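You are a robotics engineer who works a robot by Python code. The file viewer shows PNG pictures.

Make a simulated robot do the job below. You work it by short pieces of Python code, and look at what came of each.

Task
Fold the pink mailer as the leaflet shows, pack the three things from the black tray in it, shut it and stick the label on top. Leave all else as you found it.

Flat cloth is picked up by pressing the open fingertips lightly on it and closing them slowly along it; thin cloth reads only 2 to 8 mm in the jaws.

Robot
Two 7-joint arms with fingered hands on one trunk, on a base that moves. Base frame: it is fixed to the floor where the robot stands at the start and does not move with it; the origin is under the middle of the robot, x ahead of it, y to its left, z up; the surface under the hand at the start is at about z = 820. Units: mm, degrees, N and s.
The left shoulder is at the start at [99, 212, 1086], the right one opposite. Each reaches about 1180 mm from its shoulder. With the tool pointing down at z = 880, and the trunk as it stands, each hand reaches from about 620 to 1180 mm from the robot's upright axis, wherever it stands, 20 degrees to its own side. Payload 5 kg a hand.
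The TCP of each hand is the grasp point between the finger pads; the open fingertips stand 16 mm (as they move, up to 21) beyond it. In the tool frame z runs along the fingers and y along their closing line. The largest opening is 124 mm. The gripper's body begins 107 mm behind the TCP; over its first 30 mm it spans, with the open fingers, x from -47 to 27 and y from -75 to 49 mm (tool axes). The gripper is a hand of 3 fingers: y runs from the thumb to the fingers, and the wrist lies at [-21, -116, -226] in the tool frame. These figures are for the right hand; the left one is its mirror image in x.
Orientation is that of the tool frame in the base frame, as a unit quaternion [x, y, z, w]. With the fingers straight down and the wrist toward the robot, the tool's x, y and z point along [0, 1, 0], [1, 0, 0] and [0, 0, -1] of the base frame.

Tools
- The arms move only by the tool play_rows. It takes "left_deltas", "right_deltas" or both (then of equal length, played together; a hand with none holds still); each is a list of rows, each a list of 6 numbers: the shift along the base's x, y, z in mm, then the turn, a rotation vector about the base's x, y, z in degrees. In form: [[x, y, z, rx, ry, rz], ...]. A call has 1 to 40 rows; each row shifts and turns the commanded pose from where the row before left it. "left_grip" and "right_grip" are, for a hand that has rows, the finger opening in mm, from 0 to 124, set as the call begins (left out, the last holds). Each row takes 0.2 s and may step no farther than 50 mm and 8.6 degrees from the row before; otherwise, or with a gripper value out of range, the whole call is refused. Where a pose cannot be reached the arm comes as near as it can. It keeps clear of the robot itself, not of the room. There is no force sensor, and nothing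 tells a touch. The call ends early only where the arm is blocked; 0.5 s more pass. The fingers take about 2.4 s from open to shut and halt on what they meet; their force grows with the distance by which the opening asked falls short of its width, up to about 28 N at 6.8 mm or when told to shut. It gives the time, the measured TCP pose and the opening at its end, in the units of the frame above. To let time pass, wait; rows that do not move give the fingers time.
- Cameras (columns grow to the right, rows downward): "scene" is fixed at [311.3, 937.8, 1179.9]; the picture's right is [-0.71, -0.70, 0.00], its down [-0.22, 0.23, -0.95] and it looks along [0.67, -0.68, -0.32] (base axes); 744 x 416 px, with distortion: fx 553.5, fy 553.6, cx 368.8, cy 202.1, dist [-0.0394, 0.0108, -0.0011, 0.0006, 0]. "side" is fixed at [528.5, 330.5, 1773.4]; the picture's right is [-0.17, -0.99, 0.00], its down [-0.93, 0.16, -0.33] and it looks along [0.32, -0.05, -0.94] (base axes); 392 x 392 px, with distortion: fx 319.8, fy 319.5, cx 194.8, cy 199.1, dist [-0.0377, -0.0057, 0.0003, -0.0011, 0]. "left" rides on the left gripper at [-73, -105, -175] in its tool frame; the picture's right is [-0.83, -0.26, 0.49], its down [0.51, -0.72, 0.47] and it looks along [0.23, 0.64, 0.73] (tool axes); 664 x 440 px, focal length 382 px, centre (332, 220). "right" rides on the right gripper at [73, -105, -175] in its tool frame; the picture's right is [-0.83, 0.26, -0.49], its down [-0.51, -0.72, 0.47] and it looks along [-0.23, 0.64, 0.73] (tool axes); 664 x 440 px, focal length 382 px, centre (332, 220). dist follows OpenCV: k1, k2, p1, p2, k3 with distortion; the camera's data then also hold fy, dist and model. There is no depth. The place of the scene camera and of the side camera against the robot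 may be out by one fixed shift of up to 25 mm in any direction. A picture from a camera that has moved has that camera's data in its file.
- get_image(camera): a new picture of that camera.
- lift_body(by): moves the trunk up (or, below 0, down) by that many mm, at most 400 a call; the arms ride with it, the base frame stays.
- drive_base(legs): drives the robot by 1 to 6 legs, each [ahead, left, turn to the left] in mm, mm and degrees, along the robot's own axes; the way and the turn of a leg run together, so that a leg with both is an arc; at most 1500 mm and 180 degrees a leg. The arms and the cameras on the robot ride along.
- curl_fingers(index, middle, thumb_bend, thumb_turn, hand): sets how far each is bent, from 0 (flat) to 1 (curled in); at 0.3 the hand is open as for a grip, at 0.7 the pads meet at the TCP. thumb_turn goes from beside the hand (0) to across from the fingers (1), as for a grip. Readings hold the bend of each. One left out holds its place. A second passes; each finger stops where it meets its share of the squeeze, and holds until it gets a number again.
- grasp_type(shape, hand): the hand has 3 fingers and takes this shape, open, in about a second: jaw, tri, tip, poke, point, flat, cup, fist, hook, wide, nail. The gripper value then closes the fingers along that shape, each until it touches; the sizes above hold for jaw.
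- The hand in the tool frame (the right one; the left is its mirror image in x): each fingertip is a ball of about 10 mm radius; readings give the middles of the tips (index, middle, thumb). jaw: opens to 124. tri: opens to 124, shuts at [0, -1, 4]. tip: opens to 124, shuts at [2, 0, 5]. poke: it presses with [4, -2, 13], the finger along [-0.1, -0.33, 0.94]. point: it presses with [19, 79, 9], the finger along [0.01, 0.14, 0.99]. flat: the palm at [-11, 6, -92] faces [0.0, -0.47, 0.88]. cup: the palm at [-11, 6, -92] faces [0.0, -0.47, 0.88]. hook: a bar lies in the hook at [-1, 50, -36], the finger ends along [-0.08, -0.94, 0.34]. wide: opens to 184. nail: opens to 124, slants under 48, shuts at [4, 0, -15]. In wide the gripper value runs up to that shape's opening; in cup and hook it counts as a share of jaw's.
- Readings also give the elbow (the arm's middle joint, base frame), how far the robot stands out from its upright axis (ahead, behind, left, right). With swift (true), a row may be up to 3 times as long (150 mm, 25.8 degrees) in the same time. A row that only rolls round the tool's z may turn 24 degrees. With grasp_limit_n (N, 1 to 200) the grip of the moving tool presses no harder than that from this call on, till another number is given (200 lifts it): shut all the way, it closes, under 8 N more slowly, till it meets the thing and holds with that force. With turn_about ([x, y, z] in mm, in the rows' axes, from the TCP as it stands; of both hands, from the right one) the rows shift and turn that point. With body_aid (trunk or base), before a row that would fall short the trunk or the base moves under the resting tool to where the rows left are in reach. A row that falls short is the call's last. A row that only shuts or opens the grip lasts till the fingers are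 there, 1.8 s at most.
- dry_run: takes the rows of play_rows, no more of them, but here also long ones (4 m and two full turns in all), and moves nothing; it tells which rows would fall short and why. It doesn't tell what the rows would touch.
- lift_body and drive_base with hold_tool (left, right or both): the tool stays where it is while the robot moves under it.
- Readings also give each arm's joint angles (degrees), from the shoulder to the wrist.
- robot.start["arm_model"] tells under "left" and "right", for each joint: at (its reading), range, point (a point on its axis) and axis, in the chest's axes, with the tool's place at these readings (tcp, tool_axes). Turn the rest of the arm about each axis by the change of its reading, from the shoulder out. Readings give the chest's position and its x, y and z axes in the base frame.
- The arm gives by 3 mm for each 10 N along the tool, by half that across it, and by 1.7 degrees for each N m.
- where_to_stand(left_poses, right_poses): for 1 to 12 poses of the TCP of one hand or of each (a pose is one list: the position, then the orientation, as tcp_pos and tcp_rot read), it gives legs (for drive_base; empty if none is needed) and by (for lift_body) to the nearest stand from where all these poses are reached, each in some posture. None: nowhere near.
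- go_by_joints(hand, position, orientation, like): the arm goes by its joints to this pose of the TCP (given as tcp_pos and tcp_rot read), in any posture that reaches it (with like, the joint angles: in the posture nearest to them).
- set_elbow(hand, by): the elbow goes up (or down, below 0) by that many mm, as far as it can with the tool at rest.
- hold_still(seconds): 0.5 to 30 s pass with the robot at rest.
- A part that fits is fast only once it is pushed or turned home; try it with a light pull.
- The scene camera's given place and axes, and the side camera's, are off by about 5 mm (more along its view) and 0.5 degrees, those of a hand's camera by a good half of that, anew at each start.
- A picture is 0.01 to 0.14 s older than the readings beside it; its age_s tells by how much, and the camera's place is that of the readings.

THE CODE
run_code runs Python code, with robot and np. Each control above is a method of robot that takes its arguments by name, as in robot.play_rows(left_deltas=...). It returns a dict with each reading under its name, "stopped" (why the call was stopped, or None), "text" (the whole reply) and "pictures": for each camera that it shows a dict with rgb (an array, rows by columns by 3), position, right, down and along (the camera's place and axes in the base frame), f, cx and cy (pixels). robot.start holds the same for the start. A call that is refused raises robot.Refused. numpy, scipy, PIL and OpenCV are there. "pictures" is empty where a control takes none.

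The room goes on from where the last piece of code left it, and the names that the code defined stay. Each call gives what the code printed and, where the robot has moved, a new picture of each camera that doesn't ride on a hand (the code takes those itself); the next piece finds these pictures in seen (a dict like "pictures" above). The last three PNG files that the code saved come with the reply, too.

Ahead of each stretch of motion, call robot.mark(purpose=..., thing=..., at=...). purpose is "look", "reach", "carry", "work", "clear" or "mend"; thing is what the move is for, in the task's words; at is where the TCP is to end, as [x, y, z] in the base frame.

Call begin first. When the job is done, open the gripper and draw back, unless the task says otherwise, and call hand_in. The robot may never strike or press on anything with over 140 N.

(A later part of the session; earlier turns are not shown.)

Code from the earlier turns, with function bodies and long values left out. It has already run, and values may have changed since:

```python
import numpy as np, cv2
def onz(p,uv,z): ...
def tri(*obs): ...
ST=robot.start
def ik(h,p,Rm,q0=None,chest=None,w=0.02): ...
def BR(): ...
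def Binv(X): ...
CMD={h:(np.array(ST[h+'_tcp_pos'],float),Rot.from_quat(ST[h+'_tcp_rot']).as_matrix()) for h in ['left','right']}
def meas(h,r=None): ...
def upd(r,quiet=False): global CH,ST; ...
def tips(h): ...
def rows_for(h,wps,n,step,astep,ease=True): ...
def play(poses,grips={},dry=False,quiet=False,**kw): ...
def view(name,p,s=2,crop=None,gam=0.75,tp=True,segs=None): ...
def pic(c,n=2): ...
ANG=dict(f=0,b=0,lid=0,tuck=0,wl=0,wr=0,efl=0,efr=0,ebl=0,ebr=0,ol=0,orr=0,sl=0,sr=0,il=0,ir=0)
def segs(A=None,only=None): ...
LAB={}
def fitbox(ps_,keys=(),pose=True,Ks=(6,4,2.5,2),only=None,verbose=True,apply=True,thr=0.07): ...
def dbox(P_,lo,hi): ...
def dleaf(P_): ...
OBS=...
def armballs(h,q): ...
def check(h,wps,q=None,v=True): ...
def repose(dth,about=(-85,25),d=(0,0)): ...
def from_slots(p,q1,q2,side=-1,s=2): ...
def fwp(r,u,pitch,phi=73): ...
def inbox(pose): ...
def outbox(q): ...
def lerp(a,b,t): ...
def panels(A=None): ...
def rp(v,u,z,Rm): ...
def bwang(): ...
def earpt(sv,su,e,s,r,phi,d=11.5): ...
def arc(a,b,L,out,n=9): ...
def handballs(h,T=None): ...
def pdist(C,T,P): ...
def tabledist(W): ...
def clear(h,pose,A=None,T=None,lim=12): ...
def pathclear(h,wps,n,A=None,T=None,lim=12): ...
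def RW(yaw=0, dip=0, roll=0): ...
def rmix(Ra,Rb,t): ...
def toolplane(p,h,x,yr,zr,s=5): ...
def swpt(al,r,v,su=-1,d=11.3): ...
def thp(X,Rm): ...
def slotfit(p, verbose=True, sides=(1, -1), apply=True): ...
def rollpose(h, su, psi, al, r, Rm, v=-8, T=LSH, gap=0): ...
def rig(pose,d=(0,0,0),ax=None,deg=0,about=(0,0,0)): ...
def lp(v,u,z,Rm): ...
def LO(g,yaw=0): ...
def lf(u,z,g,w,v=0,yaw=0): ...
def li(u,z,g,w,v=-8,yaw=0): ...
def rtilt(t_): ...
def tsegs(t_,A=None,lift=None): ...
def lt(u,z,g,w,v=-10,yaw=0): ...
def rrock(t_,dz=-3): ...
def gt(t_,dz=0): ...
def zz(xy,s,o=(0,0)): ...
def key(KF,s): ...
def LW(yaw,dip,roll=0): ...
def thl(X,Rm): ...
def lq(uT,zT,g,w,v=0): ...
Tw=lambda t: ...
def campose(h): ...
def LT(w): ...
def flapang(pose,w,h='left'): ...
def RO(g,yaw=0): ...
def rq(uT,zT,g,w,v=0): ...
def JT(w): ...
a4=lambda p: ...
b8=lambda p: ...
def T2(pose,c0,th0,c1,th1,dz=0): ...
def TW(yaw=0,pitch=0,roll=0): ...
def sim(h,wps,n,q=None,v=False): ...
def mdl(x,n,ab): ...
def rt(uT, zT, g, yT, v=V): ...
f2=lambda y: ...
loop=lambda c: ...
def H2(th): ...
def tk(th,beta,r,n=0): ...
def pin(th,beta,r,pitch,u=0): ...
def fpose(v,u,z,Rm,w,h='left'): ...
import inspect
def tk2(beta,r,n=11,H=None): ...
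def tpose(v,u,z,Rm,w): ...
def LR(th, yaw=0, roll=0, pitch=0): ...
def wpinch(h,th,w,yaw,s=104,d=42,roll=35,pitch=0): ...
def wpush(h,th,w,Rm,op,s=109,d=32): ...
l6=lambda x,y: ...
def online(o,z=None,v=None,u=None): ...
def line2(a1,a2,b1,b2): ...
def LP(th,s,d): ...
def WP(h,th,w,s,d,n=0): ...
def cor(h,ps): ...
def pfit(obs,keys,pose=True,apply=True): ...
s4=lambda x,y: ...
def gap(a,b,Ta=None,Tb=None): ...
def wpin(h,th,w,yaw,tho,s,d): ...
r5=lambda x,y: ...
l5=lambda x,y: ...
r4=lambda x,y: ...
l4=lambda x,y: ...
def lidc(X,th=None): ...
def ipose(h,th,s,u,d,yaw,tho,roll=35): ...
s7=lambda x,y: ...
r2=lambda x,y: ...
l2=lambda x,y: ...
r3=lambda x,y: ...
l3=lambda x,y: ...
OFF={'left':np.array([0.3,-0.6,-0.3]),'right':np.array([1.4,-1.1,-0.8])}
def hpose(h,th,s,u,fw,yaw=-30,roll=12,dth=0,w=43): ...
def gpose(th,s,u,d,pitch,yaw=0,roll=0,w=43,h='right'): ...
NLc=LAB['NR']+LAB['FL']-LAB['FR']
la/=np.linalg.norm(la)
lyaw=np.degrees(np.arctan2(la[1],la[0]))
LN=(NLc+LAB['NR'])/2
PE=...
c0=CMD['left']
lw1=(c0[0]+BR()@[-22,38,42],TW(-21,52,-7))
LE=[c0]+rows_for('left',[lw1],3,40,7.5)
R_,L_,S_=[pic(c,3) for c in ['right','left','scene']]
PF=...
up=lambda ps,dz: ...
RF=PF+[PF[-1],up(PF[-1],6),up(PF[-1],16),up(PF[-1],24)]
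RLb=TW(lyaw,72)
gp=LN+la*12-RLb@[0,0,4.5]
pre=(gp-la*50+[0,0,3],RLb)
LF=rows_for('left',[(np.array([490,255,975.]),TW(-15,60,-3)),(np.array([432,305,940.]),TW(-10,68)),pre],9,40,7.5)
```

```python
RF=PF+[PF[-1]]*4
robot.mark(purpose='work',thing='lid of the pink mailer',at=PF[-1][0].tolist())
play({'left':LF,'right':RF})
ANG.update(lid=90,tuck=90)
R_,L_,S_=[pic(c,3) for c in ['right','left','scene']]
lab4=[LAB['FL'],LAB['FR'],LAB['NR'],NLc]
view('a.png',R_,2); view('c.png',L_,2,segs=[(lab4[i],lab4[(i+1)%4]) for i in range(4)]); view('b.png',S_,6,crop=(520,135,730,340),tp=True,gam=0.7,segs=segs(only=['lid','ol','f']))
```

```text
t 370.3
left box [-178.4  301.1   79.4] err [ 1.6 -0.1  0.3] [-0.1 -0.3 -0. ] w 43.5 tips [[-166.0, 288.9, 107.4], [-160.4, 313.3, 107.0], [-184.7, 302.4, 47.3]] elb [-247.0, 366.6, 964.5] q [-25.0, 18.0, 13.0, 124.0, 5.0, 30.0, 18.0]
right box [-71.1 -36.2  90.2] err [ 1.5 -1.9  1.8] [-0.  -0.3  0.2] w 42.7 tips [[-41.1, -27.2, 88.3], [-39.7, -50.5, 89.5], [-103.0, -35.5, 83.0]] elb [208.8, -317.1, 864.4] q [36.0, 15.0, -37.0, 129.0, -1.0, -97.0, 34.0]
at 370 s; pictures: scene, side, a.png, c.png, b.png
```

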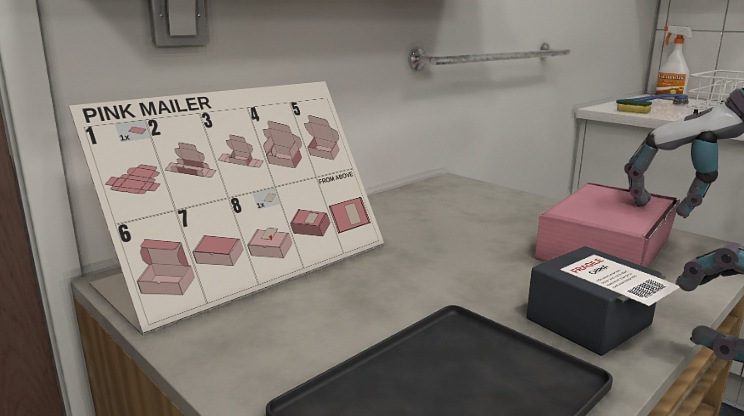

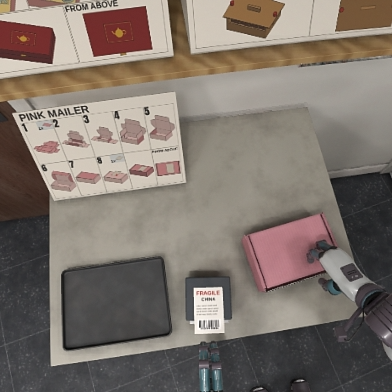

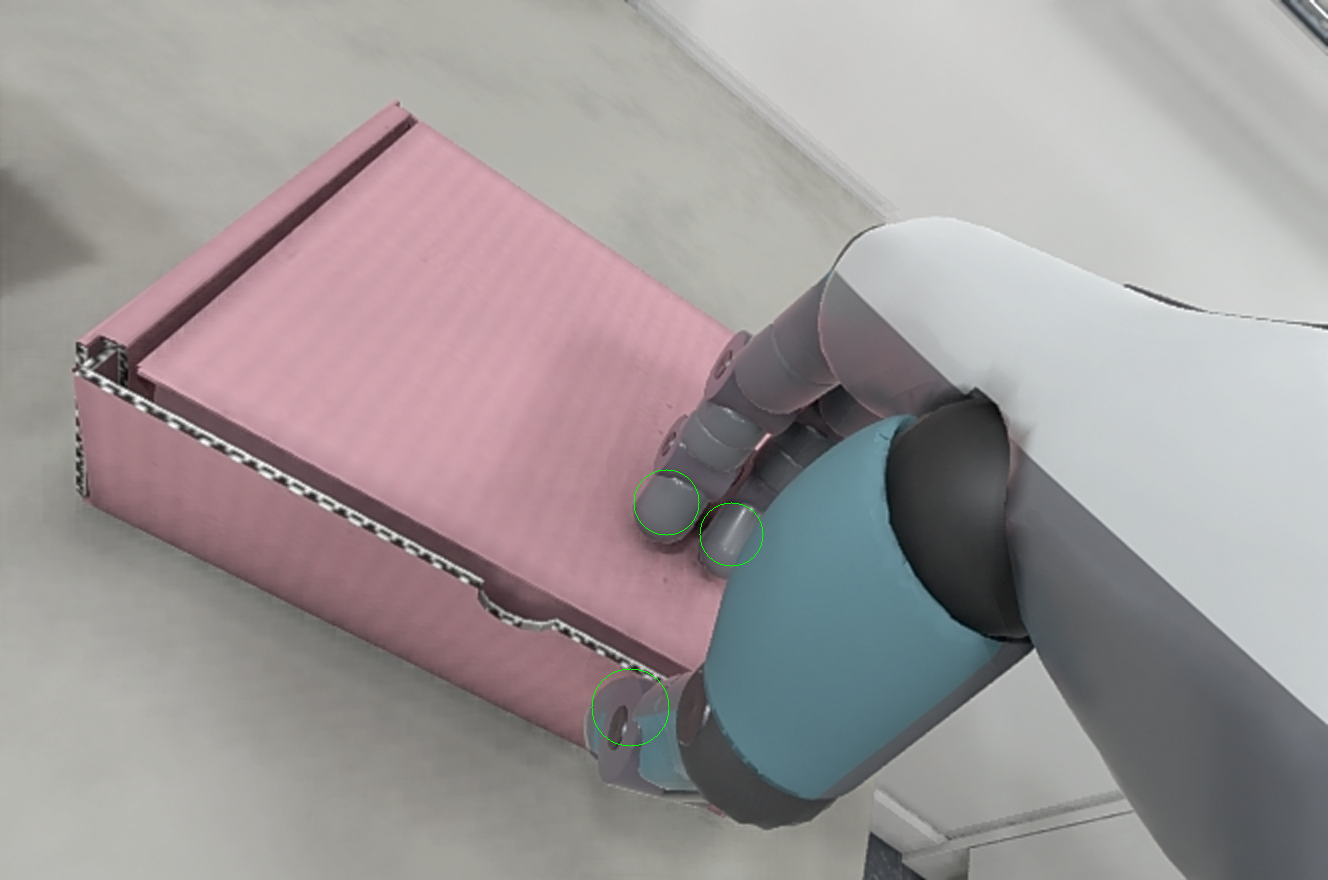

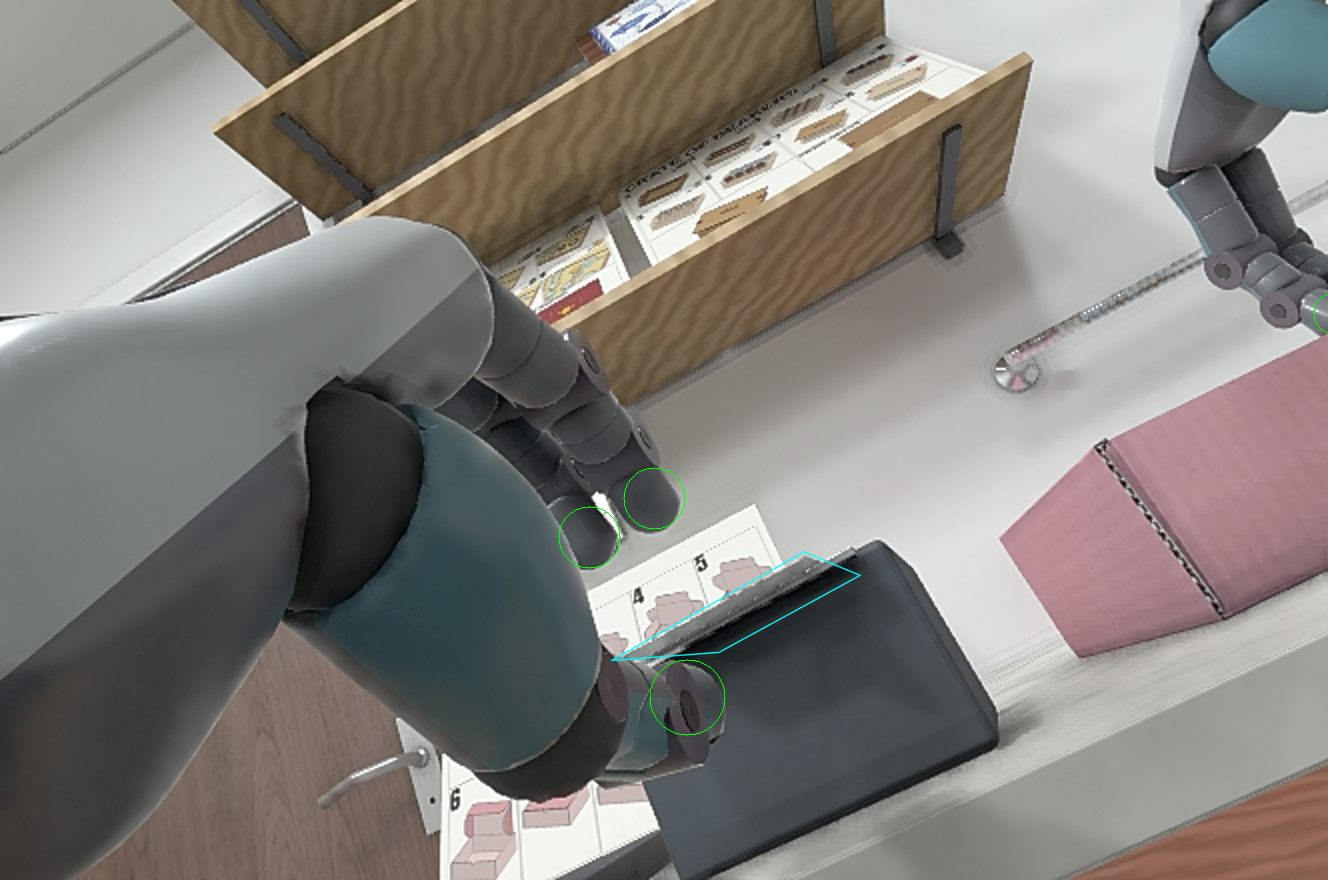

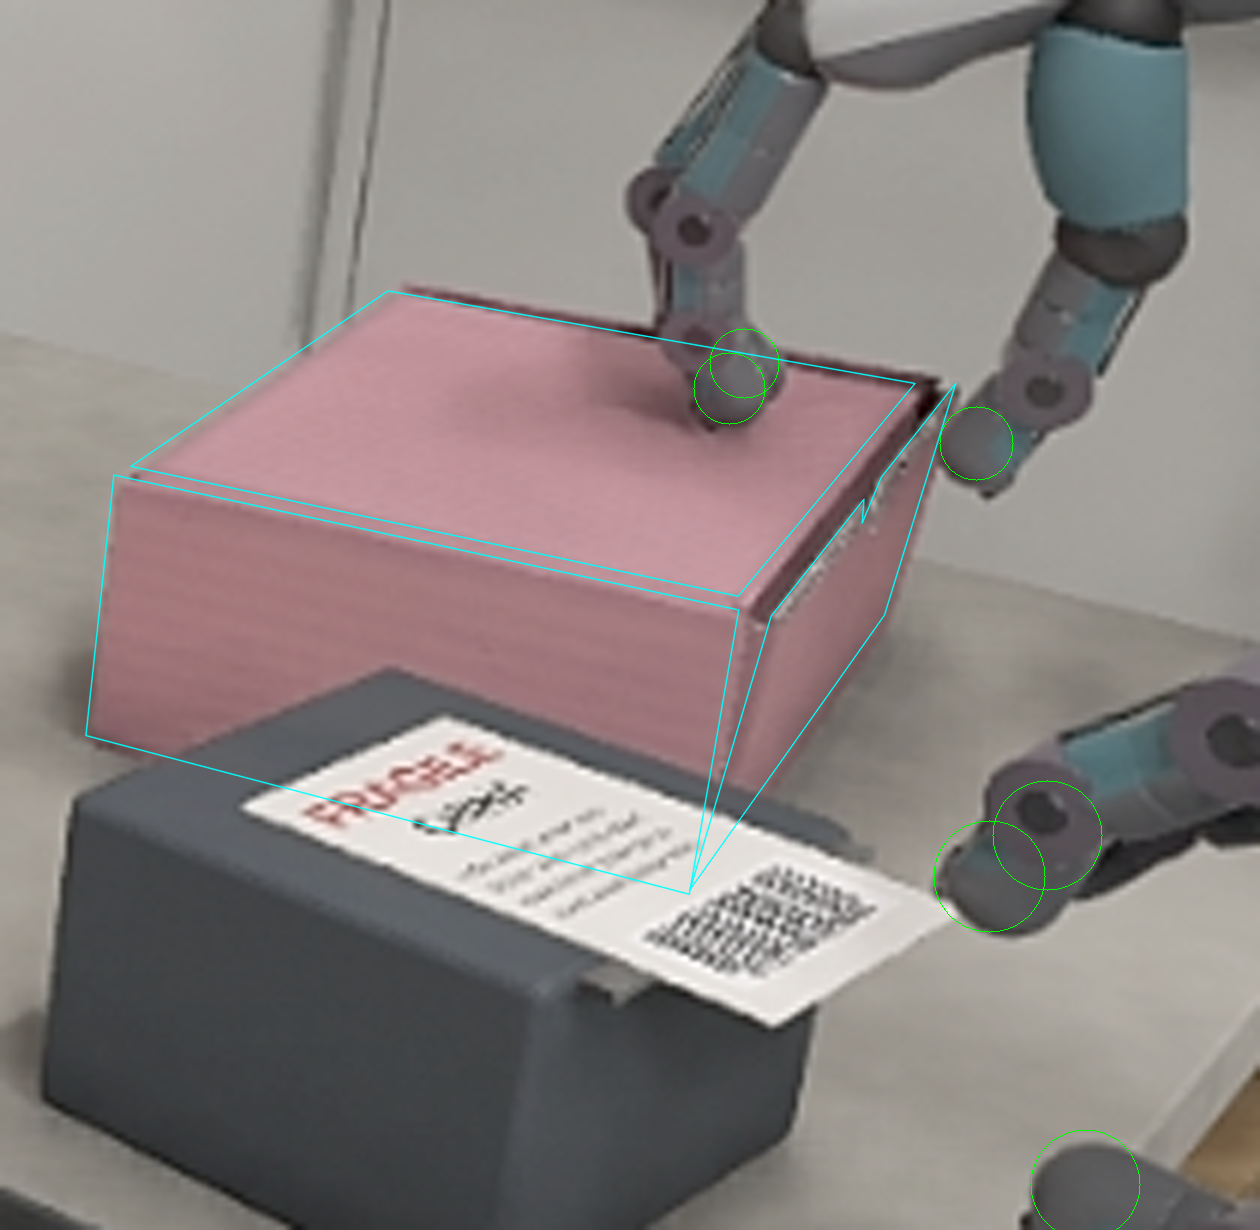

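```python
L_=pic('left',6); D_=pic('side',6)
view('c.png',L_,8,crop=(290,250,450,350),tp=False,gam=0.6)
view('a.png',D_,12,crop=(175,265,245,365),tp=True,gam=0.7,segs=[(lab4[i],lab4[(i+1)%4]) for i in range(4)])
view('b.png',S_,8,crop=(590,240,744,345),tp=True,gam=0.6,segs=[(lab4[i],lab4[(i+1)%4]) for i in range(4)])
```

```text
at 370 s; pictures: c.png, a.png, b.png
```

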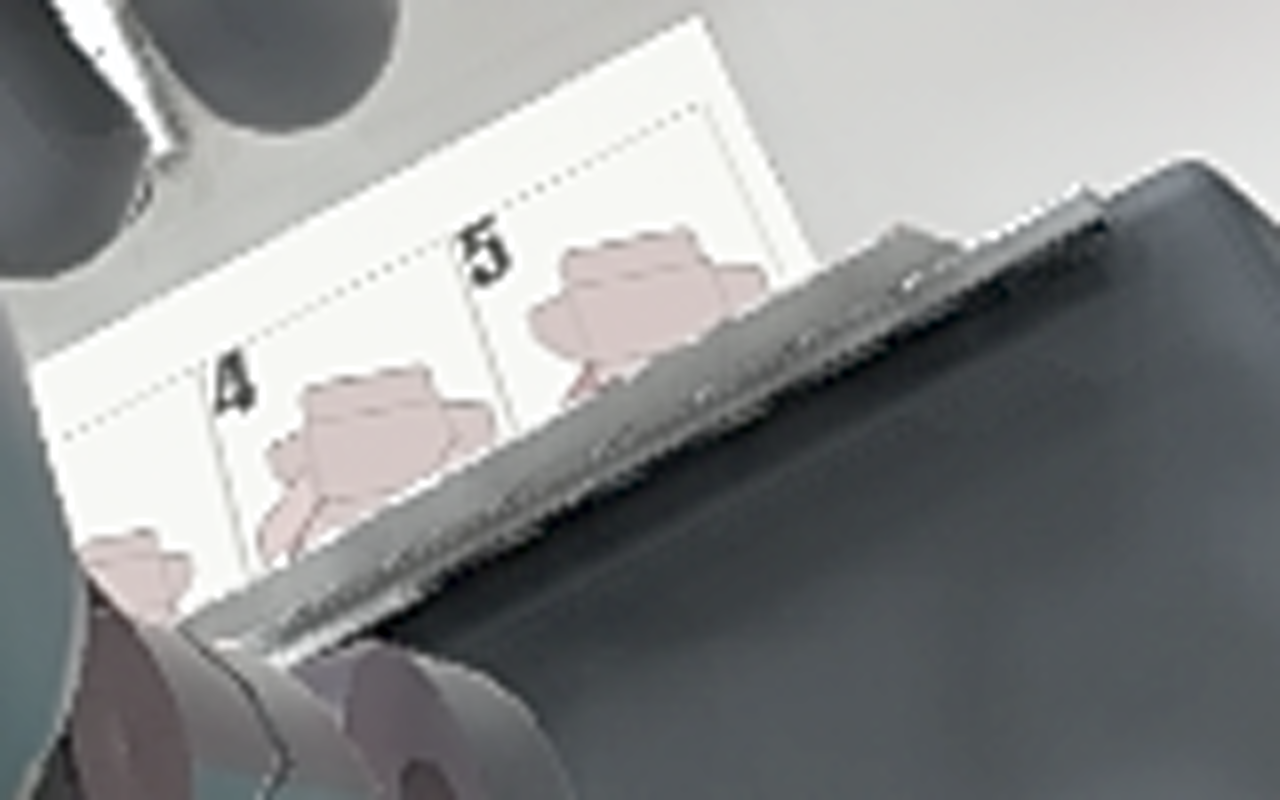

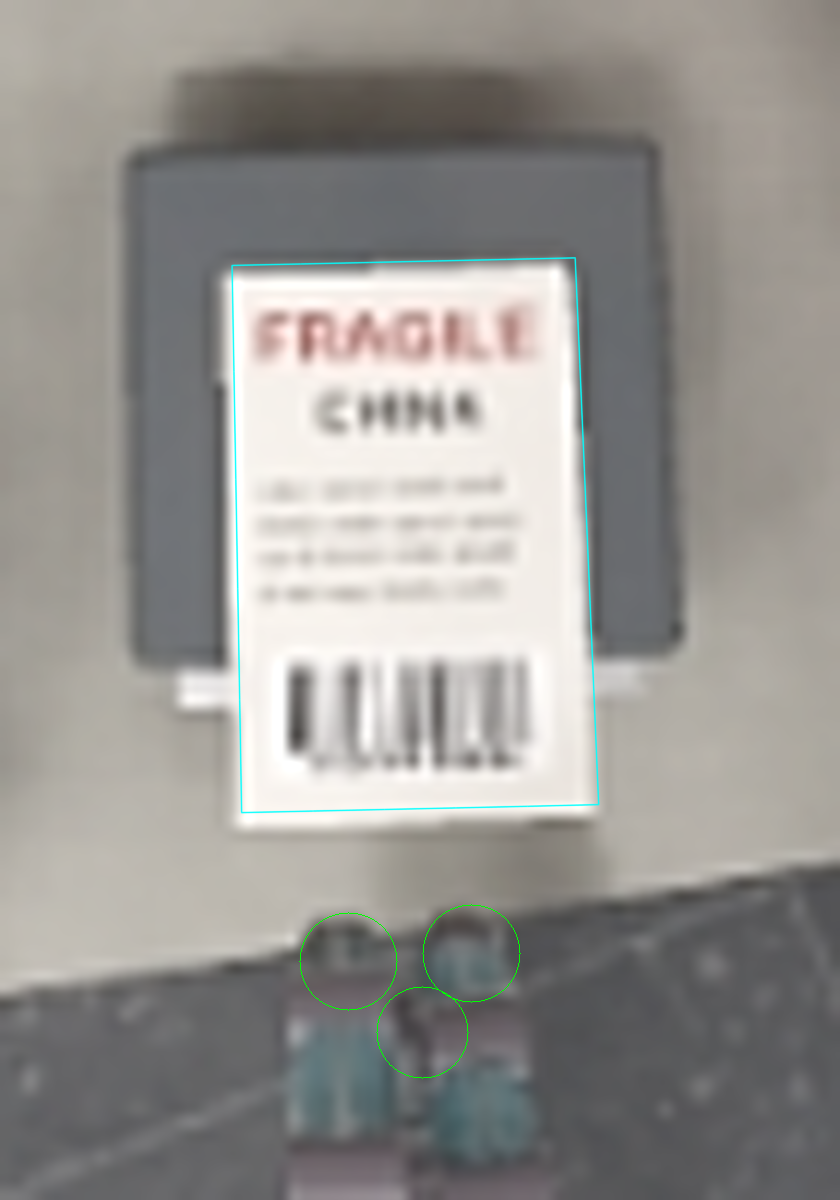

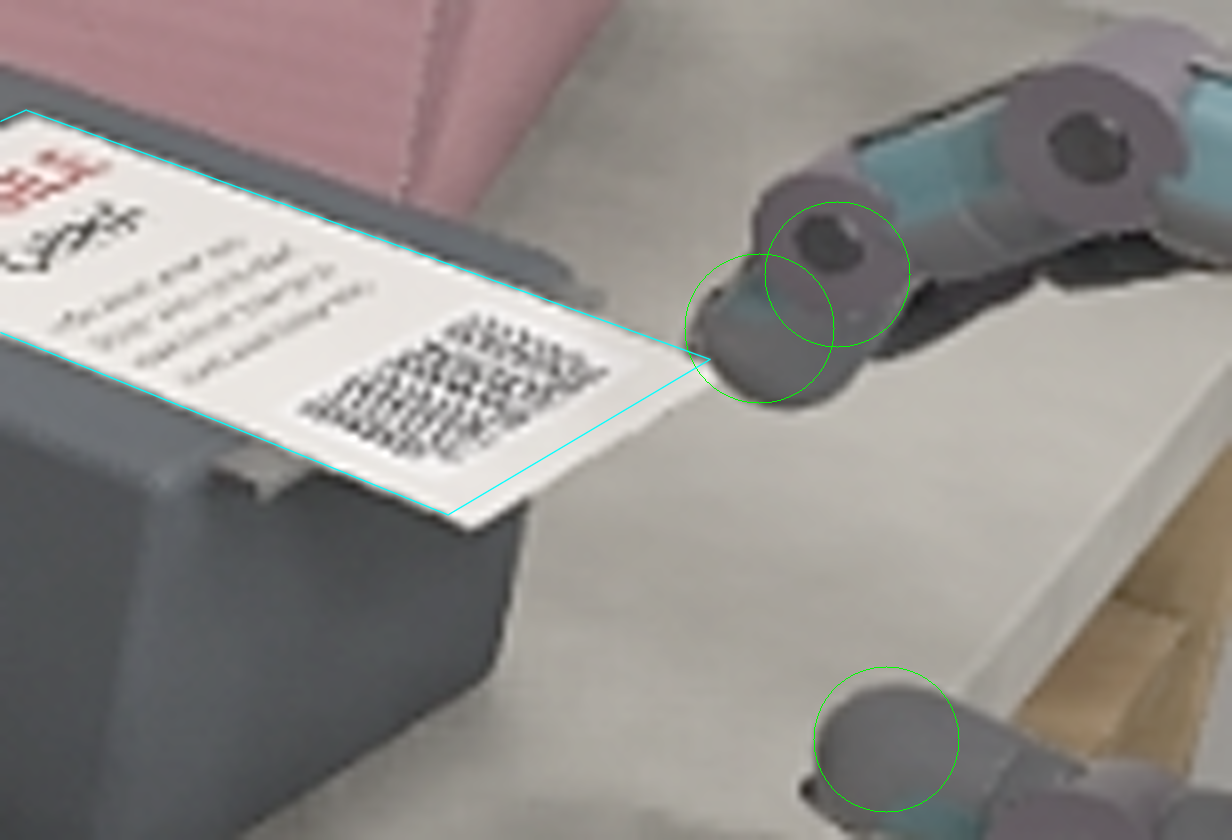

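```python
l8=lambda x,y:(L_,zz((x,y),8,(290,250))); d12=lambda x,y:(D_,zz((x,y),12,(175,265))); s8=lambda x,y:(S_,zz((x,y),8,(590,240))); s6=lambda x,y:(S_,zz((x,y),6,(520,135)))
lb=np.array([-la[1],la[0],0]); loc=lambda X:np.array([(X-LN)@la,(X-LN)@lb,X[2]])
for nm,obs in [('NR',[l8(900,225),d12(597,815)]),('NL',[l8(175,628),d12(238,826),s8(472,530)]),('NL2',[l8(175,628),s8(472,530)]),('bar R',[l8(1085,187),d12(648,694)]),('bar R2',[l8(1085,187),s8(606,297)]),('bar L',[d12(178,709),s8(265,488)]),('FL',[d12(224,270),s6(240,806)]),('FR',[d12(570,263),s6(447,716)])]:
    X,e=tri(*obs); print(nm,X.round(1),loc(X).round(1),np.round(e,1))
print('side on z895',[loc(onz(D_,d12(*p)[1],894.5)).round(1) for p in [(597,815),(238,826),(224,270),(570,263),(648,694),(178,709),(178,670),(648,660)]])
print('tips',[loc(t).round(1) for t in tips('left')])
r2=lambda x,y:(R_,zz((x,y),2)); l2=lambda x,y:(L_,zz((x,y),2))
for nm,obs in [('lid front L',[r2(139,369),s6(740,600)]),('strip back L',[r2(398,101),s6(112,475)]),('LFt',[r2(78,343),l2(1098,447)]),('fL top',[r2(77,372),l2(1104,440)]),('LFb',[r2(86,497),l2(1222,617)])]:
    X,e=tri(*obs); print(nm,Binv(X).round(1),np.round(e,1))
print([online(o,z=77) for o in [r2(417,121),r2(735,335),r2(139,369),r2(690,668)]])
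```

```text
NR [459.  277.3 893.3] [ -2.3 -38.  893.3] [0.1 0. ]
NL [470.3 350.3 892.7] [ -2.2  35.9 892.7] [4.7 1.2 0.7]
NL2 [470.4 347.6 892.1] [ -1.7  33.2 892.1] [1.6 0.9]
bar R [481.  261.9 893.1] [ 21.8 -49.9 893.1] [0.1 0. ]
bar R2 [480.5 261.8 893.2] [ 21.3 -50.1 893.2] [0.4 0.2]
bar L [494.9 361.8 894. ] [ 20.4  51.  894. ] [0.3 0.6]
FL [583.6 336.5 895.3] [111.9  39.4 895.3] [0.3 0.6]
FR [571.9 260.8 895.7] [111.8 -37.3 895.7] [0.2 0.5]
side on z895 [array([ -2.2, -37.8, 894.5]), array([ -2.8,  38.8, 894.5]), array([112.5,  39.8, 894.5]), array([112.4, -37.1, 894.5]), array([ 21.9, -49.9, 894.5]), array([ 21. ,  51.2, 894.5]), array([ 28.9,  51.1, 894.5]), array([ 28.8, -50.2, 894.5])]
tips [array([-25.6,  -8.2, 927.4]), array([-26.7,  16.8, 927. ]), array([-47.2,  -0.1, 867.3])]
lid front L [-77.4 106.7  74.3] [3. 1.]
strip back L [ 78.2 118.6  75.8] [1.3 0.6]
LFt [-80.5 120.   74.3] [0.7 0.5]
fL top [-85.8 117.2  74. ] [5.3 3.3]
LFb [-78.1 119.1  -0.7] [1.8 1.8]
[array([ 70.6, 107.9,  77. ]), array([ 71.3, -39.9,  77. ]), array([-80.7, 105.4,  77. ]), array([-80.8, -52.8,  77. ])]
at 370 s; pictures: none, as the robot has not moved
```

```python
errL=meas('left')[0]-CMD['left'][0]; print(errL)
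pc=LN+la*9+lb*0.0; pc[2]=893.6
gp=(pc-RLb@[0,-0.5,4.5]-errL,RLb)
LG=[(CMD['left'][0]+(gp[0]-CMD['left'][0])*f,RLb) for f in (.35,.72,.93,1)]
RG=[up(PF[-1],d) for d in (6,14,22,26)]
robot.mark(purpose='reach',thing='label',at=gp[0].tolist())
play({'left':LG,'right':RG})
print([loc(t).round(1) for t in tips('left')])
R_,L_,S_=[pic(c,3) for c in ['right','left','scene']]
view('a.png',R_,2); view('c.png',L_,4,crop=(250,200,500,400)); view('b.png',S_,6,crop=(520,135,730,340),tp=True,gam=0.7,segs=segs(only=['lid','ol','f']))
```

```text
[1.56 0.06 0.34]
t 371.6
left box [-135.2  287.6   73.9] err [ 0.8 -1.3 -1.2] [-0.1  0.  -0.1] w 43.5 tips [[-122.7, 275.4, 101.9], [-117.1, 299.8, 101.4], [-141.7, 288.9, 41.9]] elb [-210.9, 366.7, 934.7] q [-19.0, 18.0, 10.0, 122.0, 4.0, 26.0, 17.0]
right box [-70.9 -35.9 113.4] err [ 1.8 -1.7 -1. ] [-0.2 -0.1  0.3] w 41.9 tips [[-39.8, -26.7, 111.4], [-39.4, -50.1, 112.6], [-102.8, -35.3, 106.3]] elb [224.4, -307.7, 869.8] q [38.0, 14.0, -36.0, 130.0, 0.0, -100.0, 33.0]
[array([ 19.7,  -9.8, 921.9]), array([ 18.7,  15.2, 921.4]), array([ -2.2,  -1.8, 861.9])]
at 372 s; pictures: scene, side, a.png, c.png, b.png
```

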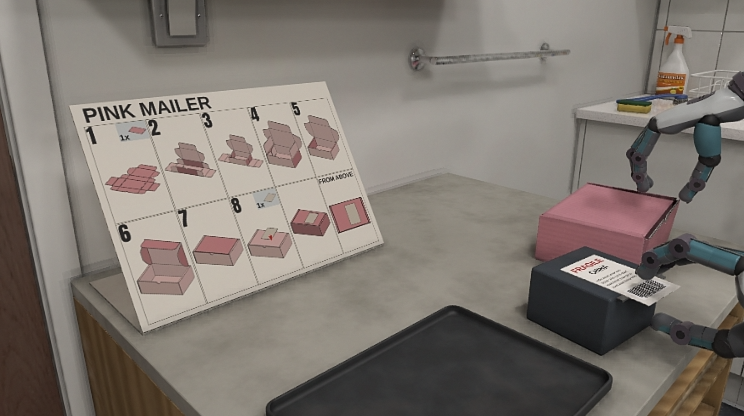

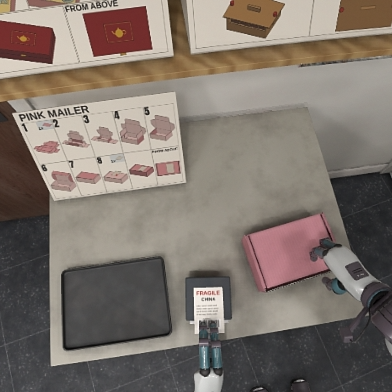

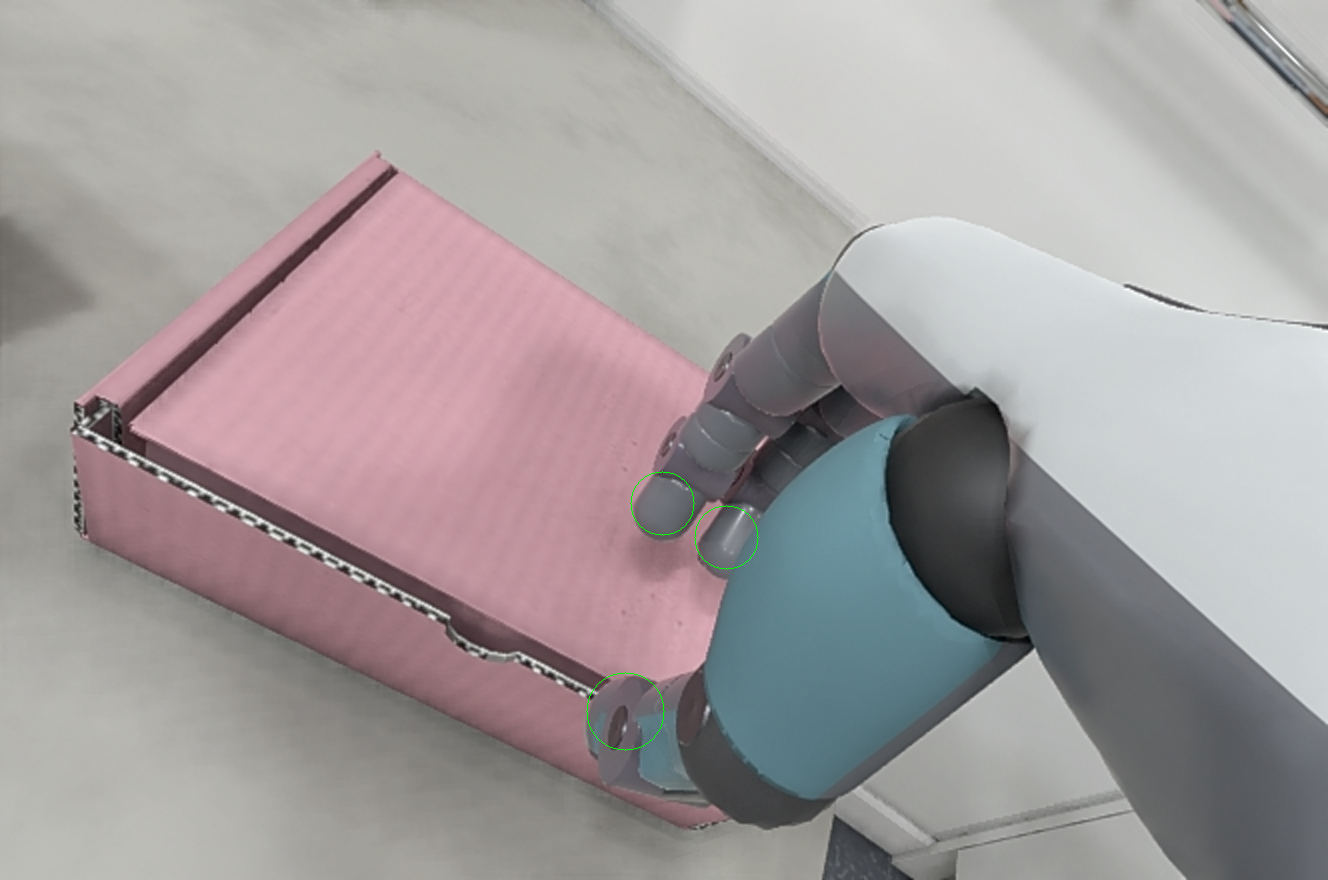

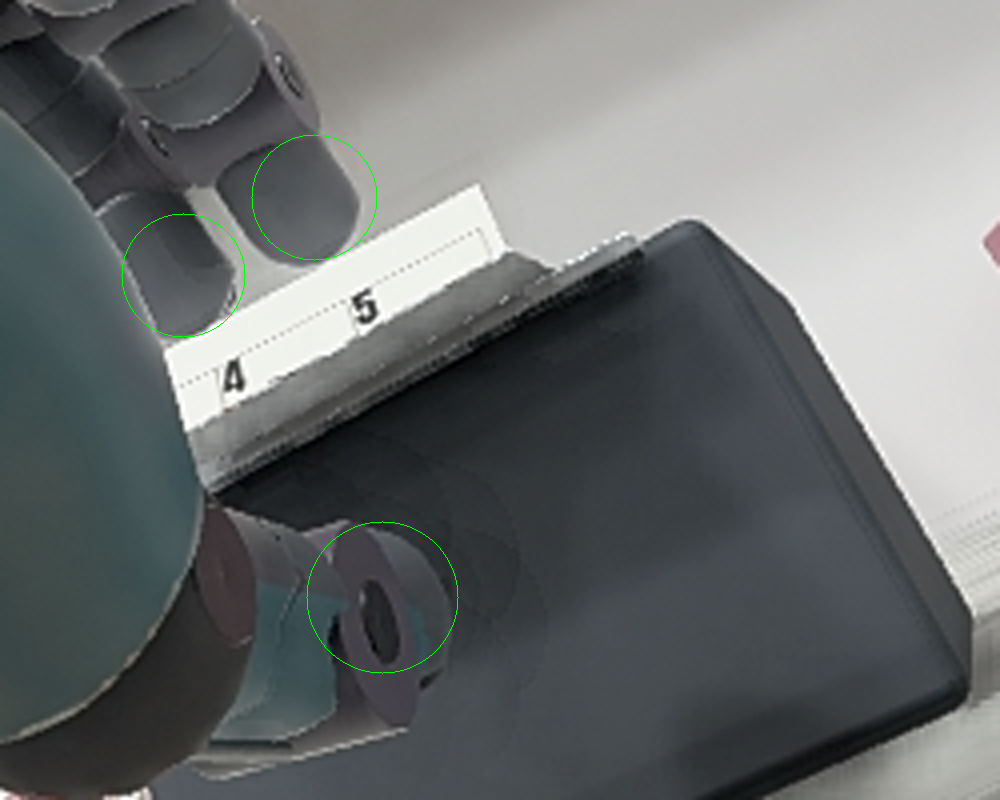

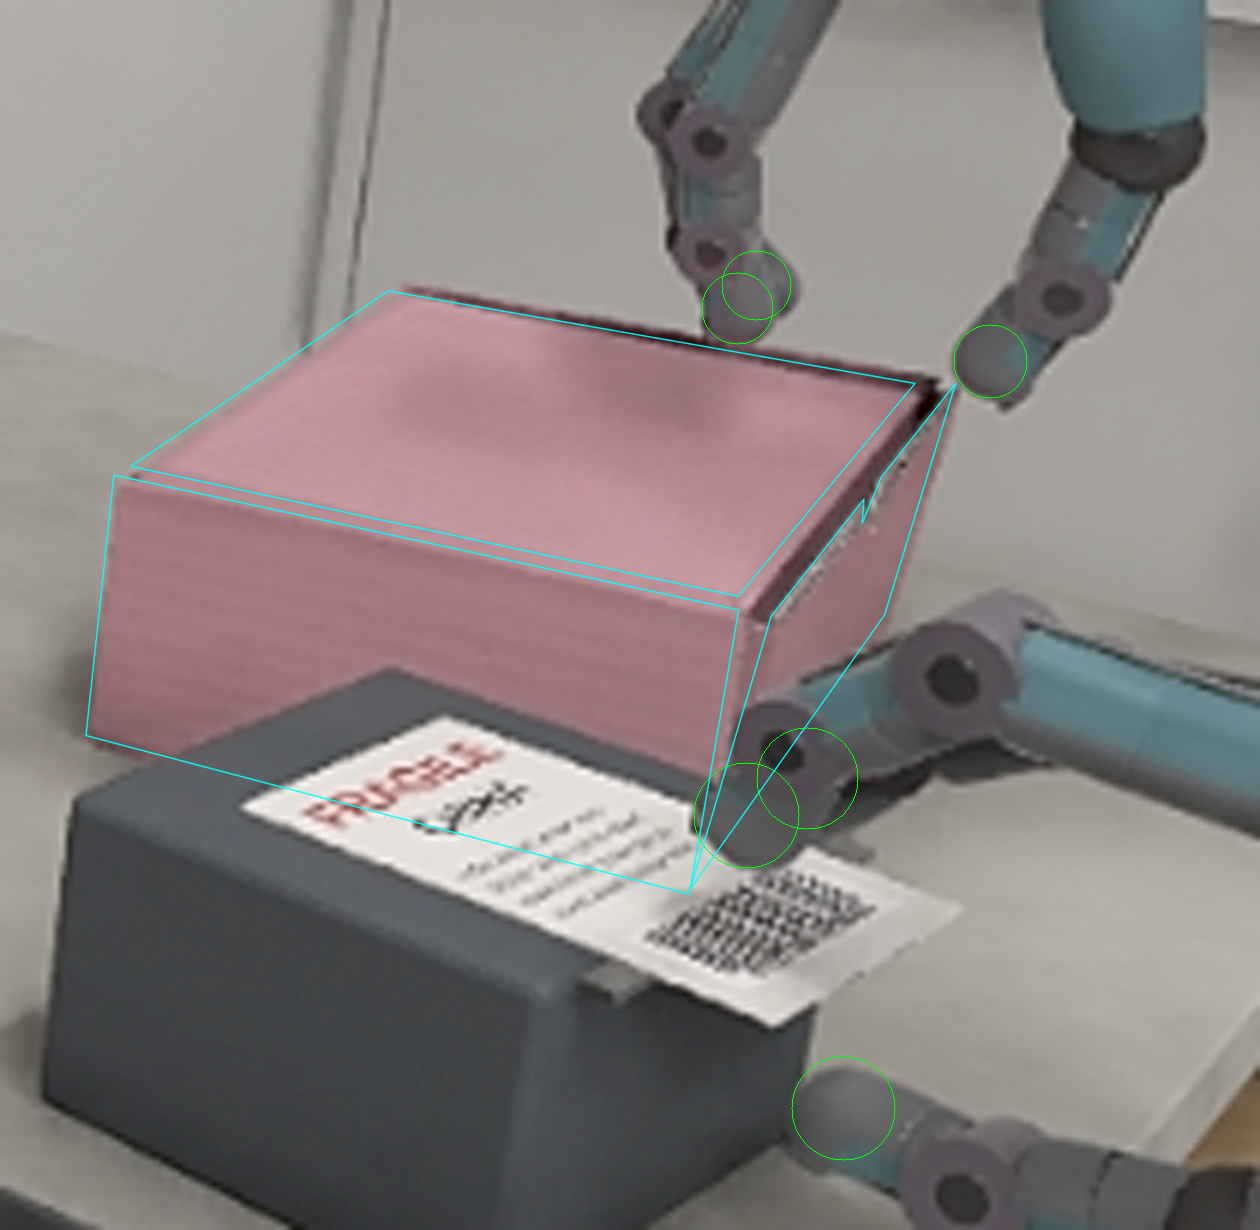

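```python
gp=(CMD['left'][0]+[0,0,1.6]+la*0.7+lb*1.0,RLb)
play({'left':[gp]},{'left':0},quiet=True,grasp_limit_n=10)
play({'left':[gp]},{'left':0})
print([loc(t).round(1) for t in tips('left')])
L_,S_=[pic(c,3) for c in ['left','scene']]
view('c.png',L_,4,crop=(250,200,500,400)); view('b.png',S_,7,crop=(550,220,730,350),tp=True,gam=0.7)
```

```text
t 373.0
left box [-134.5  289.3   75.4] err [ 0.5 -0.4 -1.3] [-0.1  0.  -0.1] w 10.4 tips [[-127.9, 279.4, 87.9], [-122.9, 302.7, 85.6], [-135.9, 290.3, 57.9]] elb [-208.7, 369.4, 935.0] q [-19.0, 18.0, 10.0, 122.0, 4.0, 26.0, 17.0]
right box [-71.  -35.9 113.2] err [ 1.7 -1.7 -1.2] [-0.2 -0.1  0.3] w 41.9 tips [[-39.9, -26.7, 111.2], [-39.5, -50.1, 112.4], [-102.9, -35.3, 106.1]] elb [224.4, -307.7, 869.8] q [38.0, 14.0, -36.0, 130.0, 0.0, -100.0, 33.0]
[array([ 13.6,  -7.3, 907.9]), array([ 12.3,  16.5, 905.6]), array([  3.1,   1. , 877.9])]
at 373 s; pictures: scene, side, c.png, b.png
```

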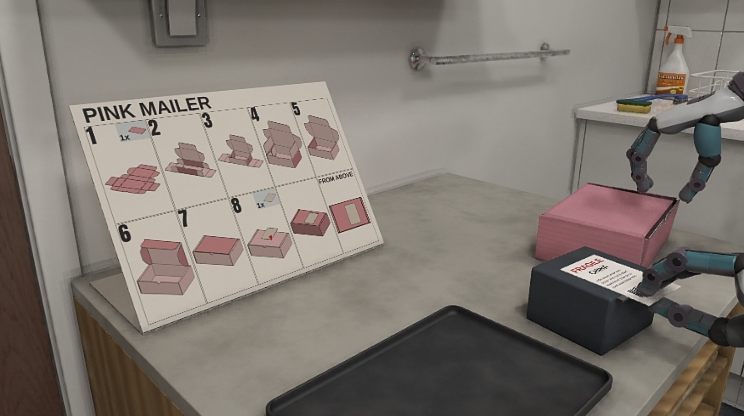

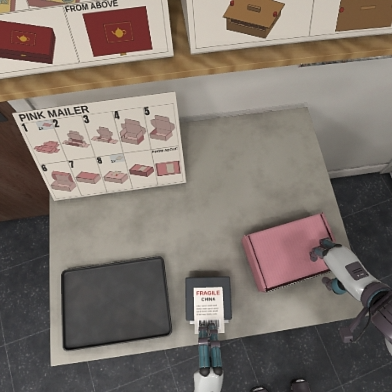

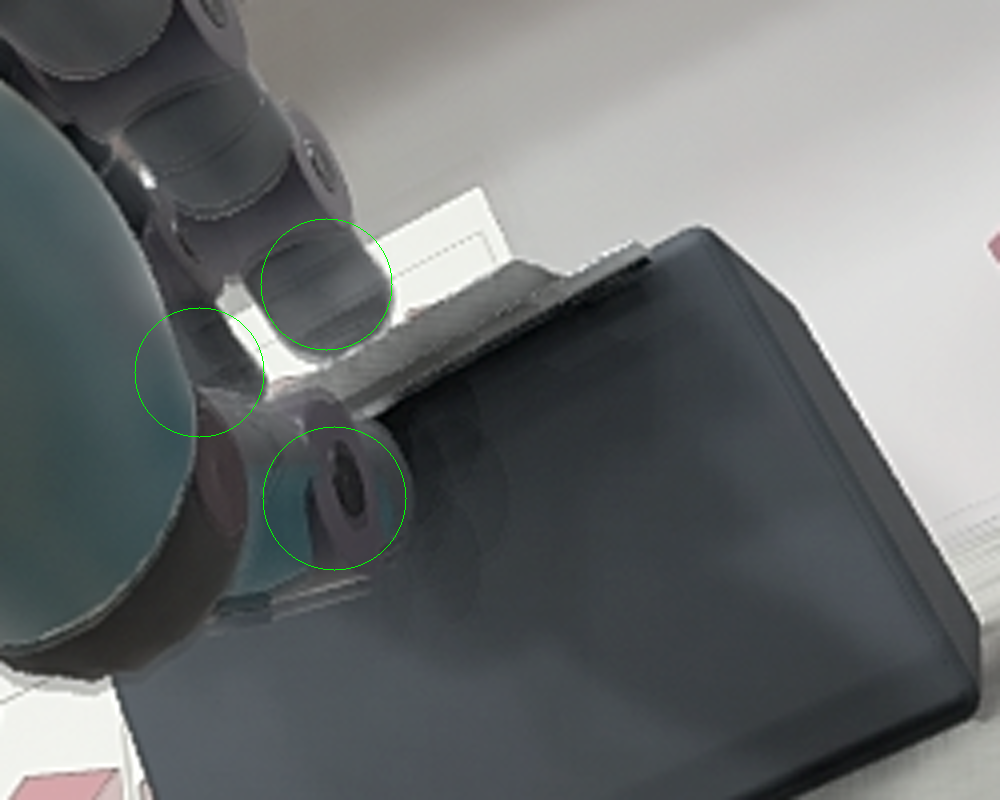

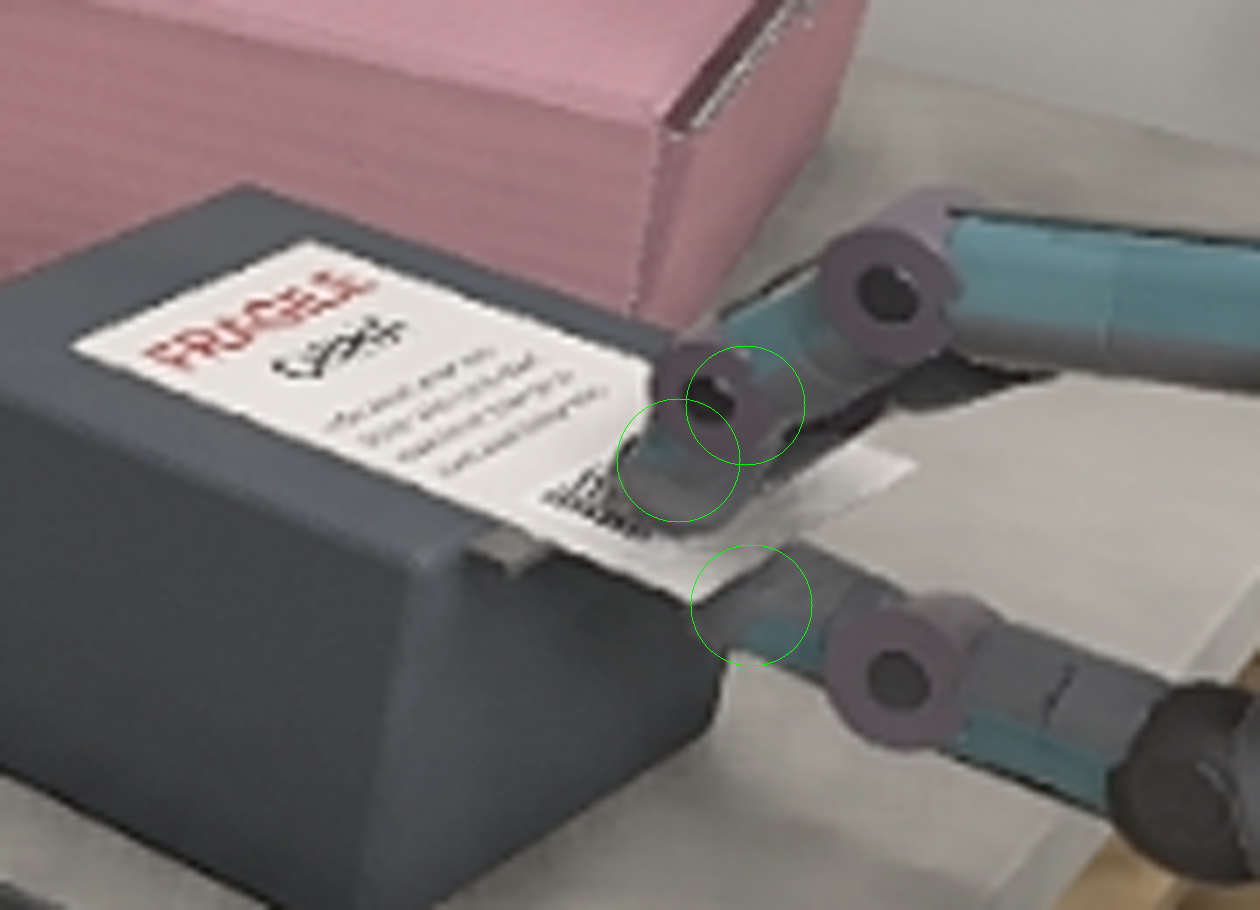

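```python
upd(robot.hold_still(seconds=0.5))
print([loc(t).round(1) for t in tips('left')])
L_,S_=[pic(c,3) for c in ['left','scene']]
view('c.png',L_,4,crop=(250,200,500,400)); view('b.png',S_,7,crop=(550,220,730,350),tp=True,gam=0.7)
```

```text
t 373.8
left box [-134.5  289.1   76. ] err [ 0.5 -0.6 -0.7] [-0.1 -0.2 -0. ] w 0.0 tips [[-128.9, 278.8, 83.6], [-123.1, 302.4, 83.3], [-135.0, 289.1, 64.4]] elb [-208.7, 369.4, 935.0] q [-19.0, 18.0, 10.0, 122.0, 4.0, 26.0, 17.0]
right box [-71.  -36.  113.2] err [ 1.6 -1.8 -1.2] [-0.2 -0.1  0.3] w 41.9 tips [[-39.9, -26.8, 111.2], [-39.5, -50.2, 112.4], [-102.9, -35.4, 106.1]] elb [224.4, -307.7, 869.8] q [38.0, 14.0, -36.0, 130.0, 0.0, -100.0, 33.0]
[array([ 12.9,  -8.2, 903.6]), array([ 12.2,  16.1, 903.3]), array([  4.2,   0.2, 884.4])]
at 374 s; pictures: scene, side, c.png, b.png
```

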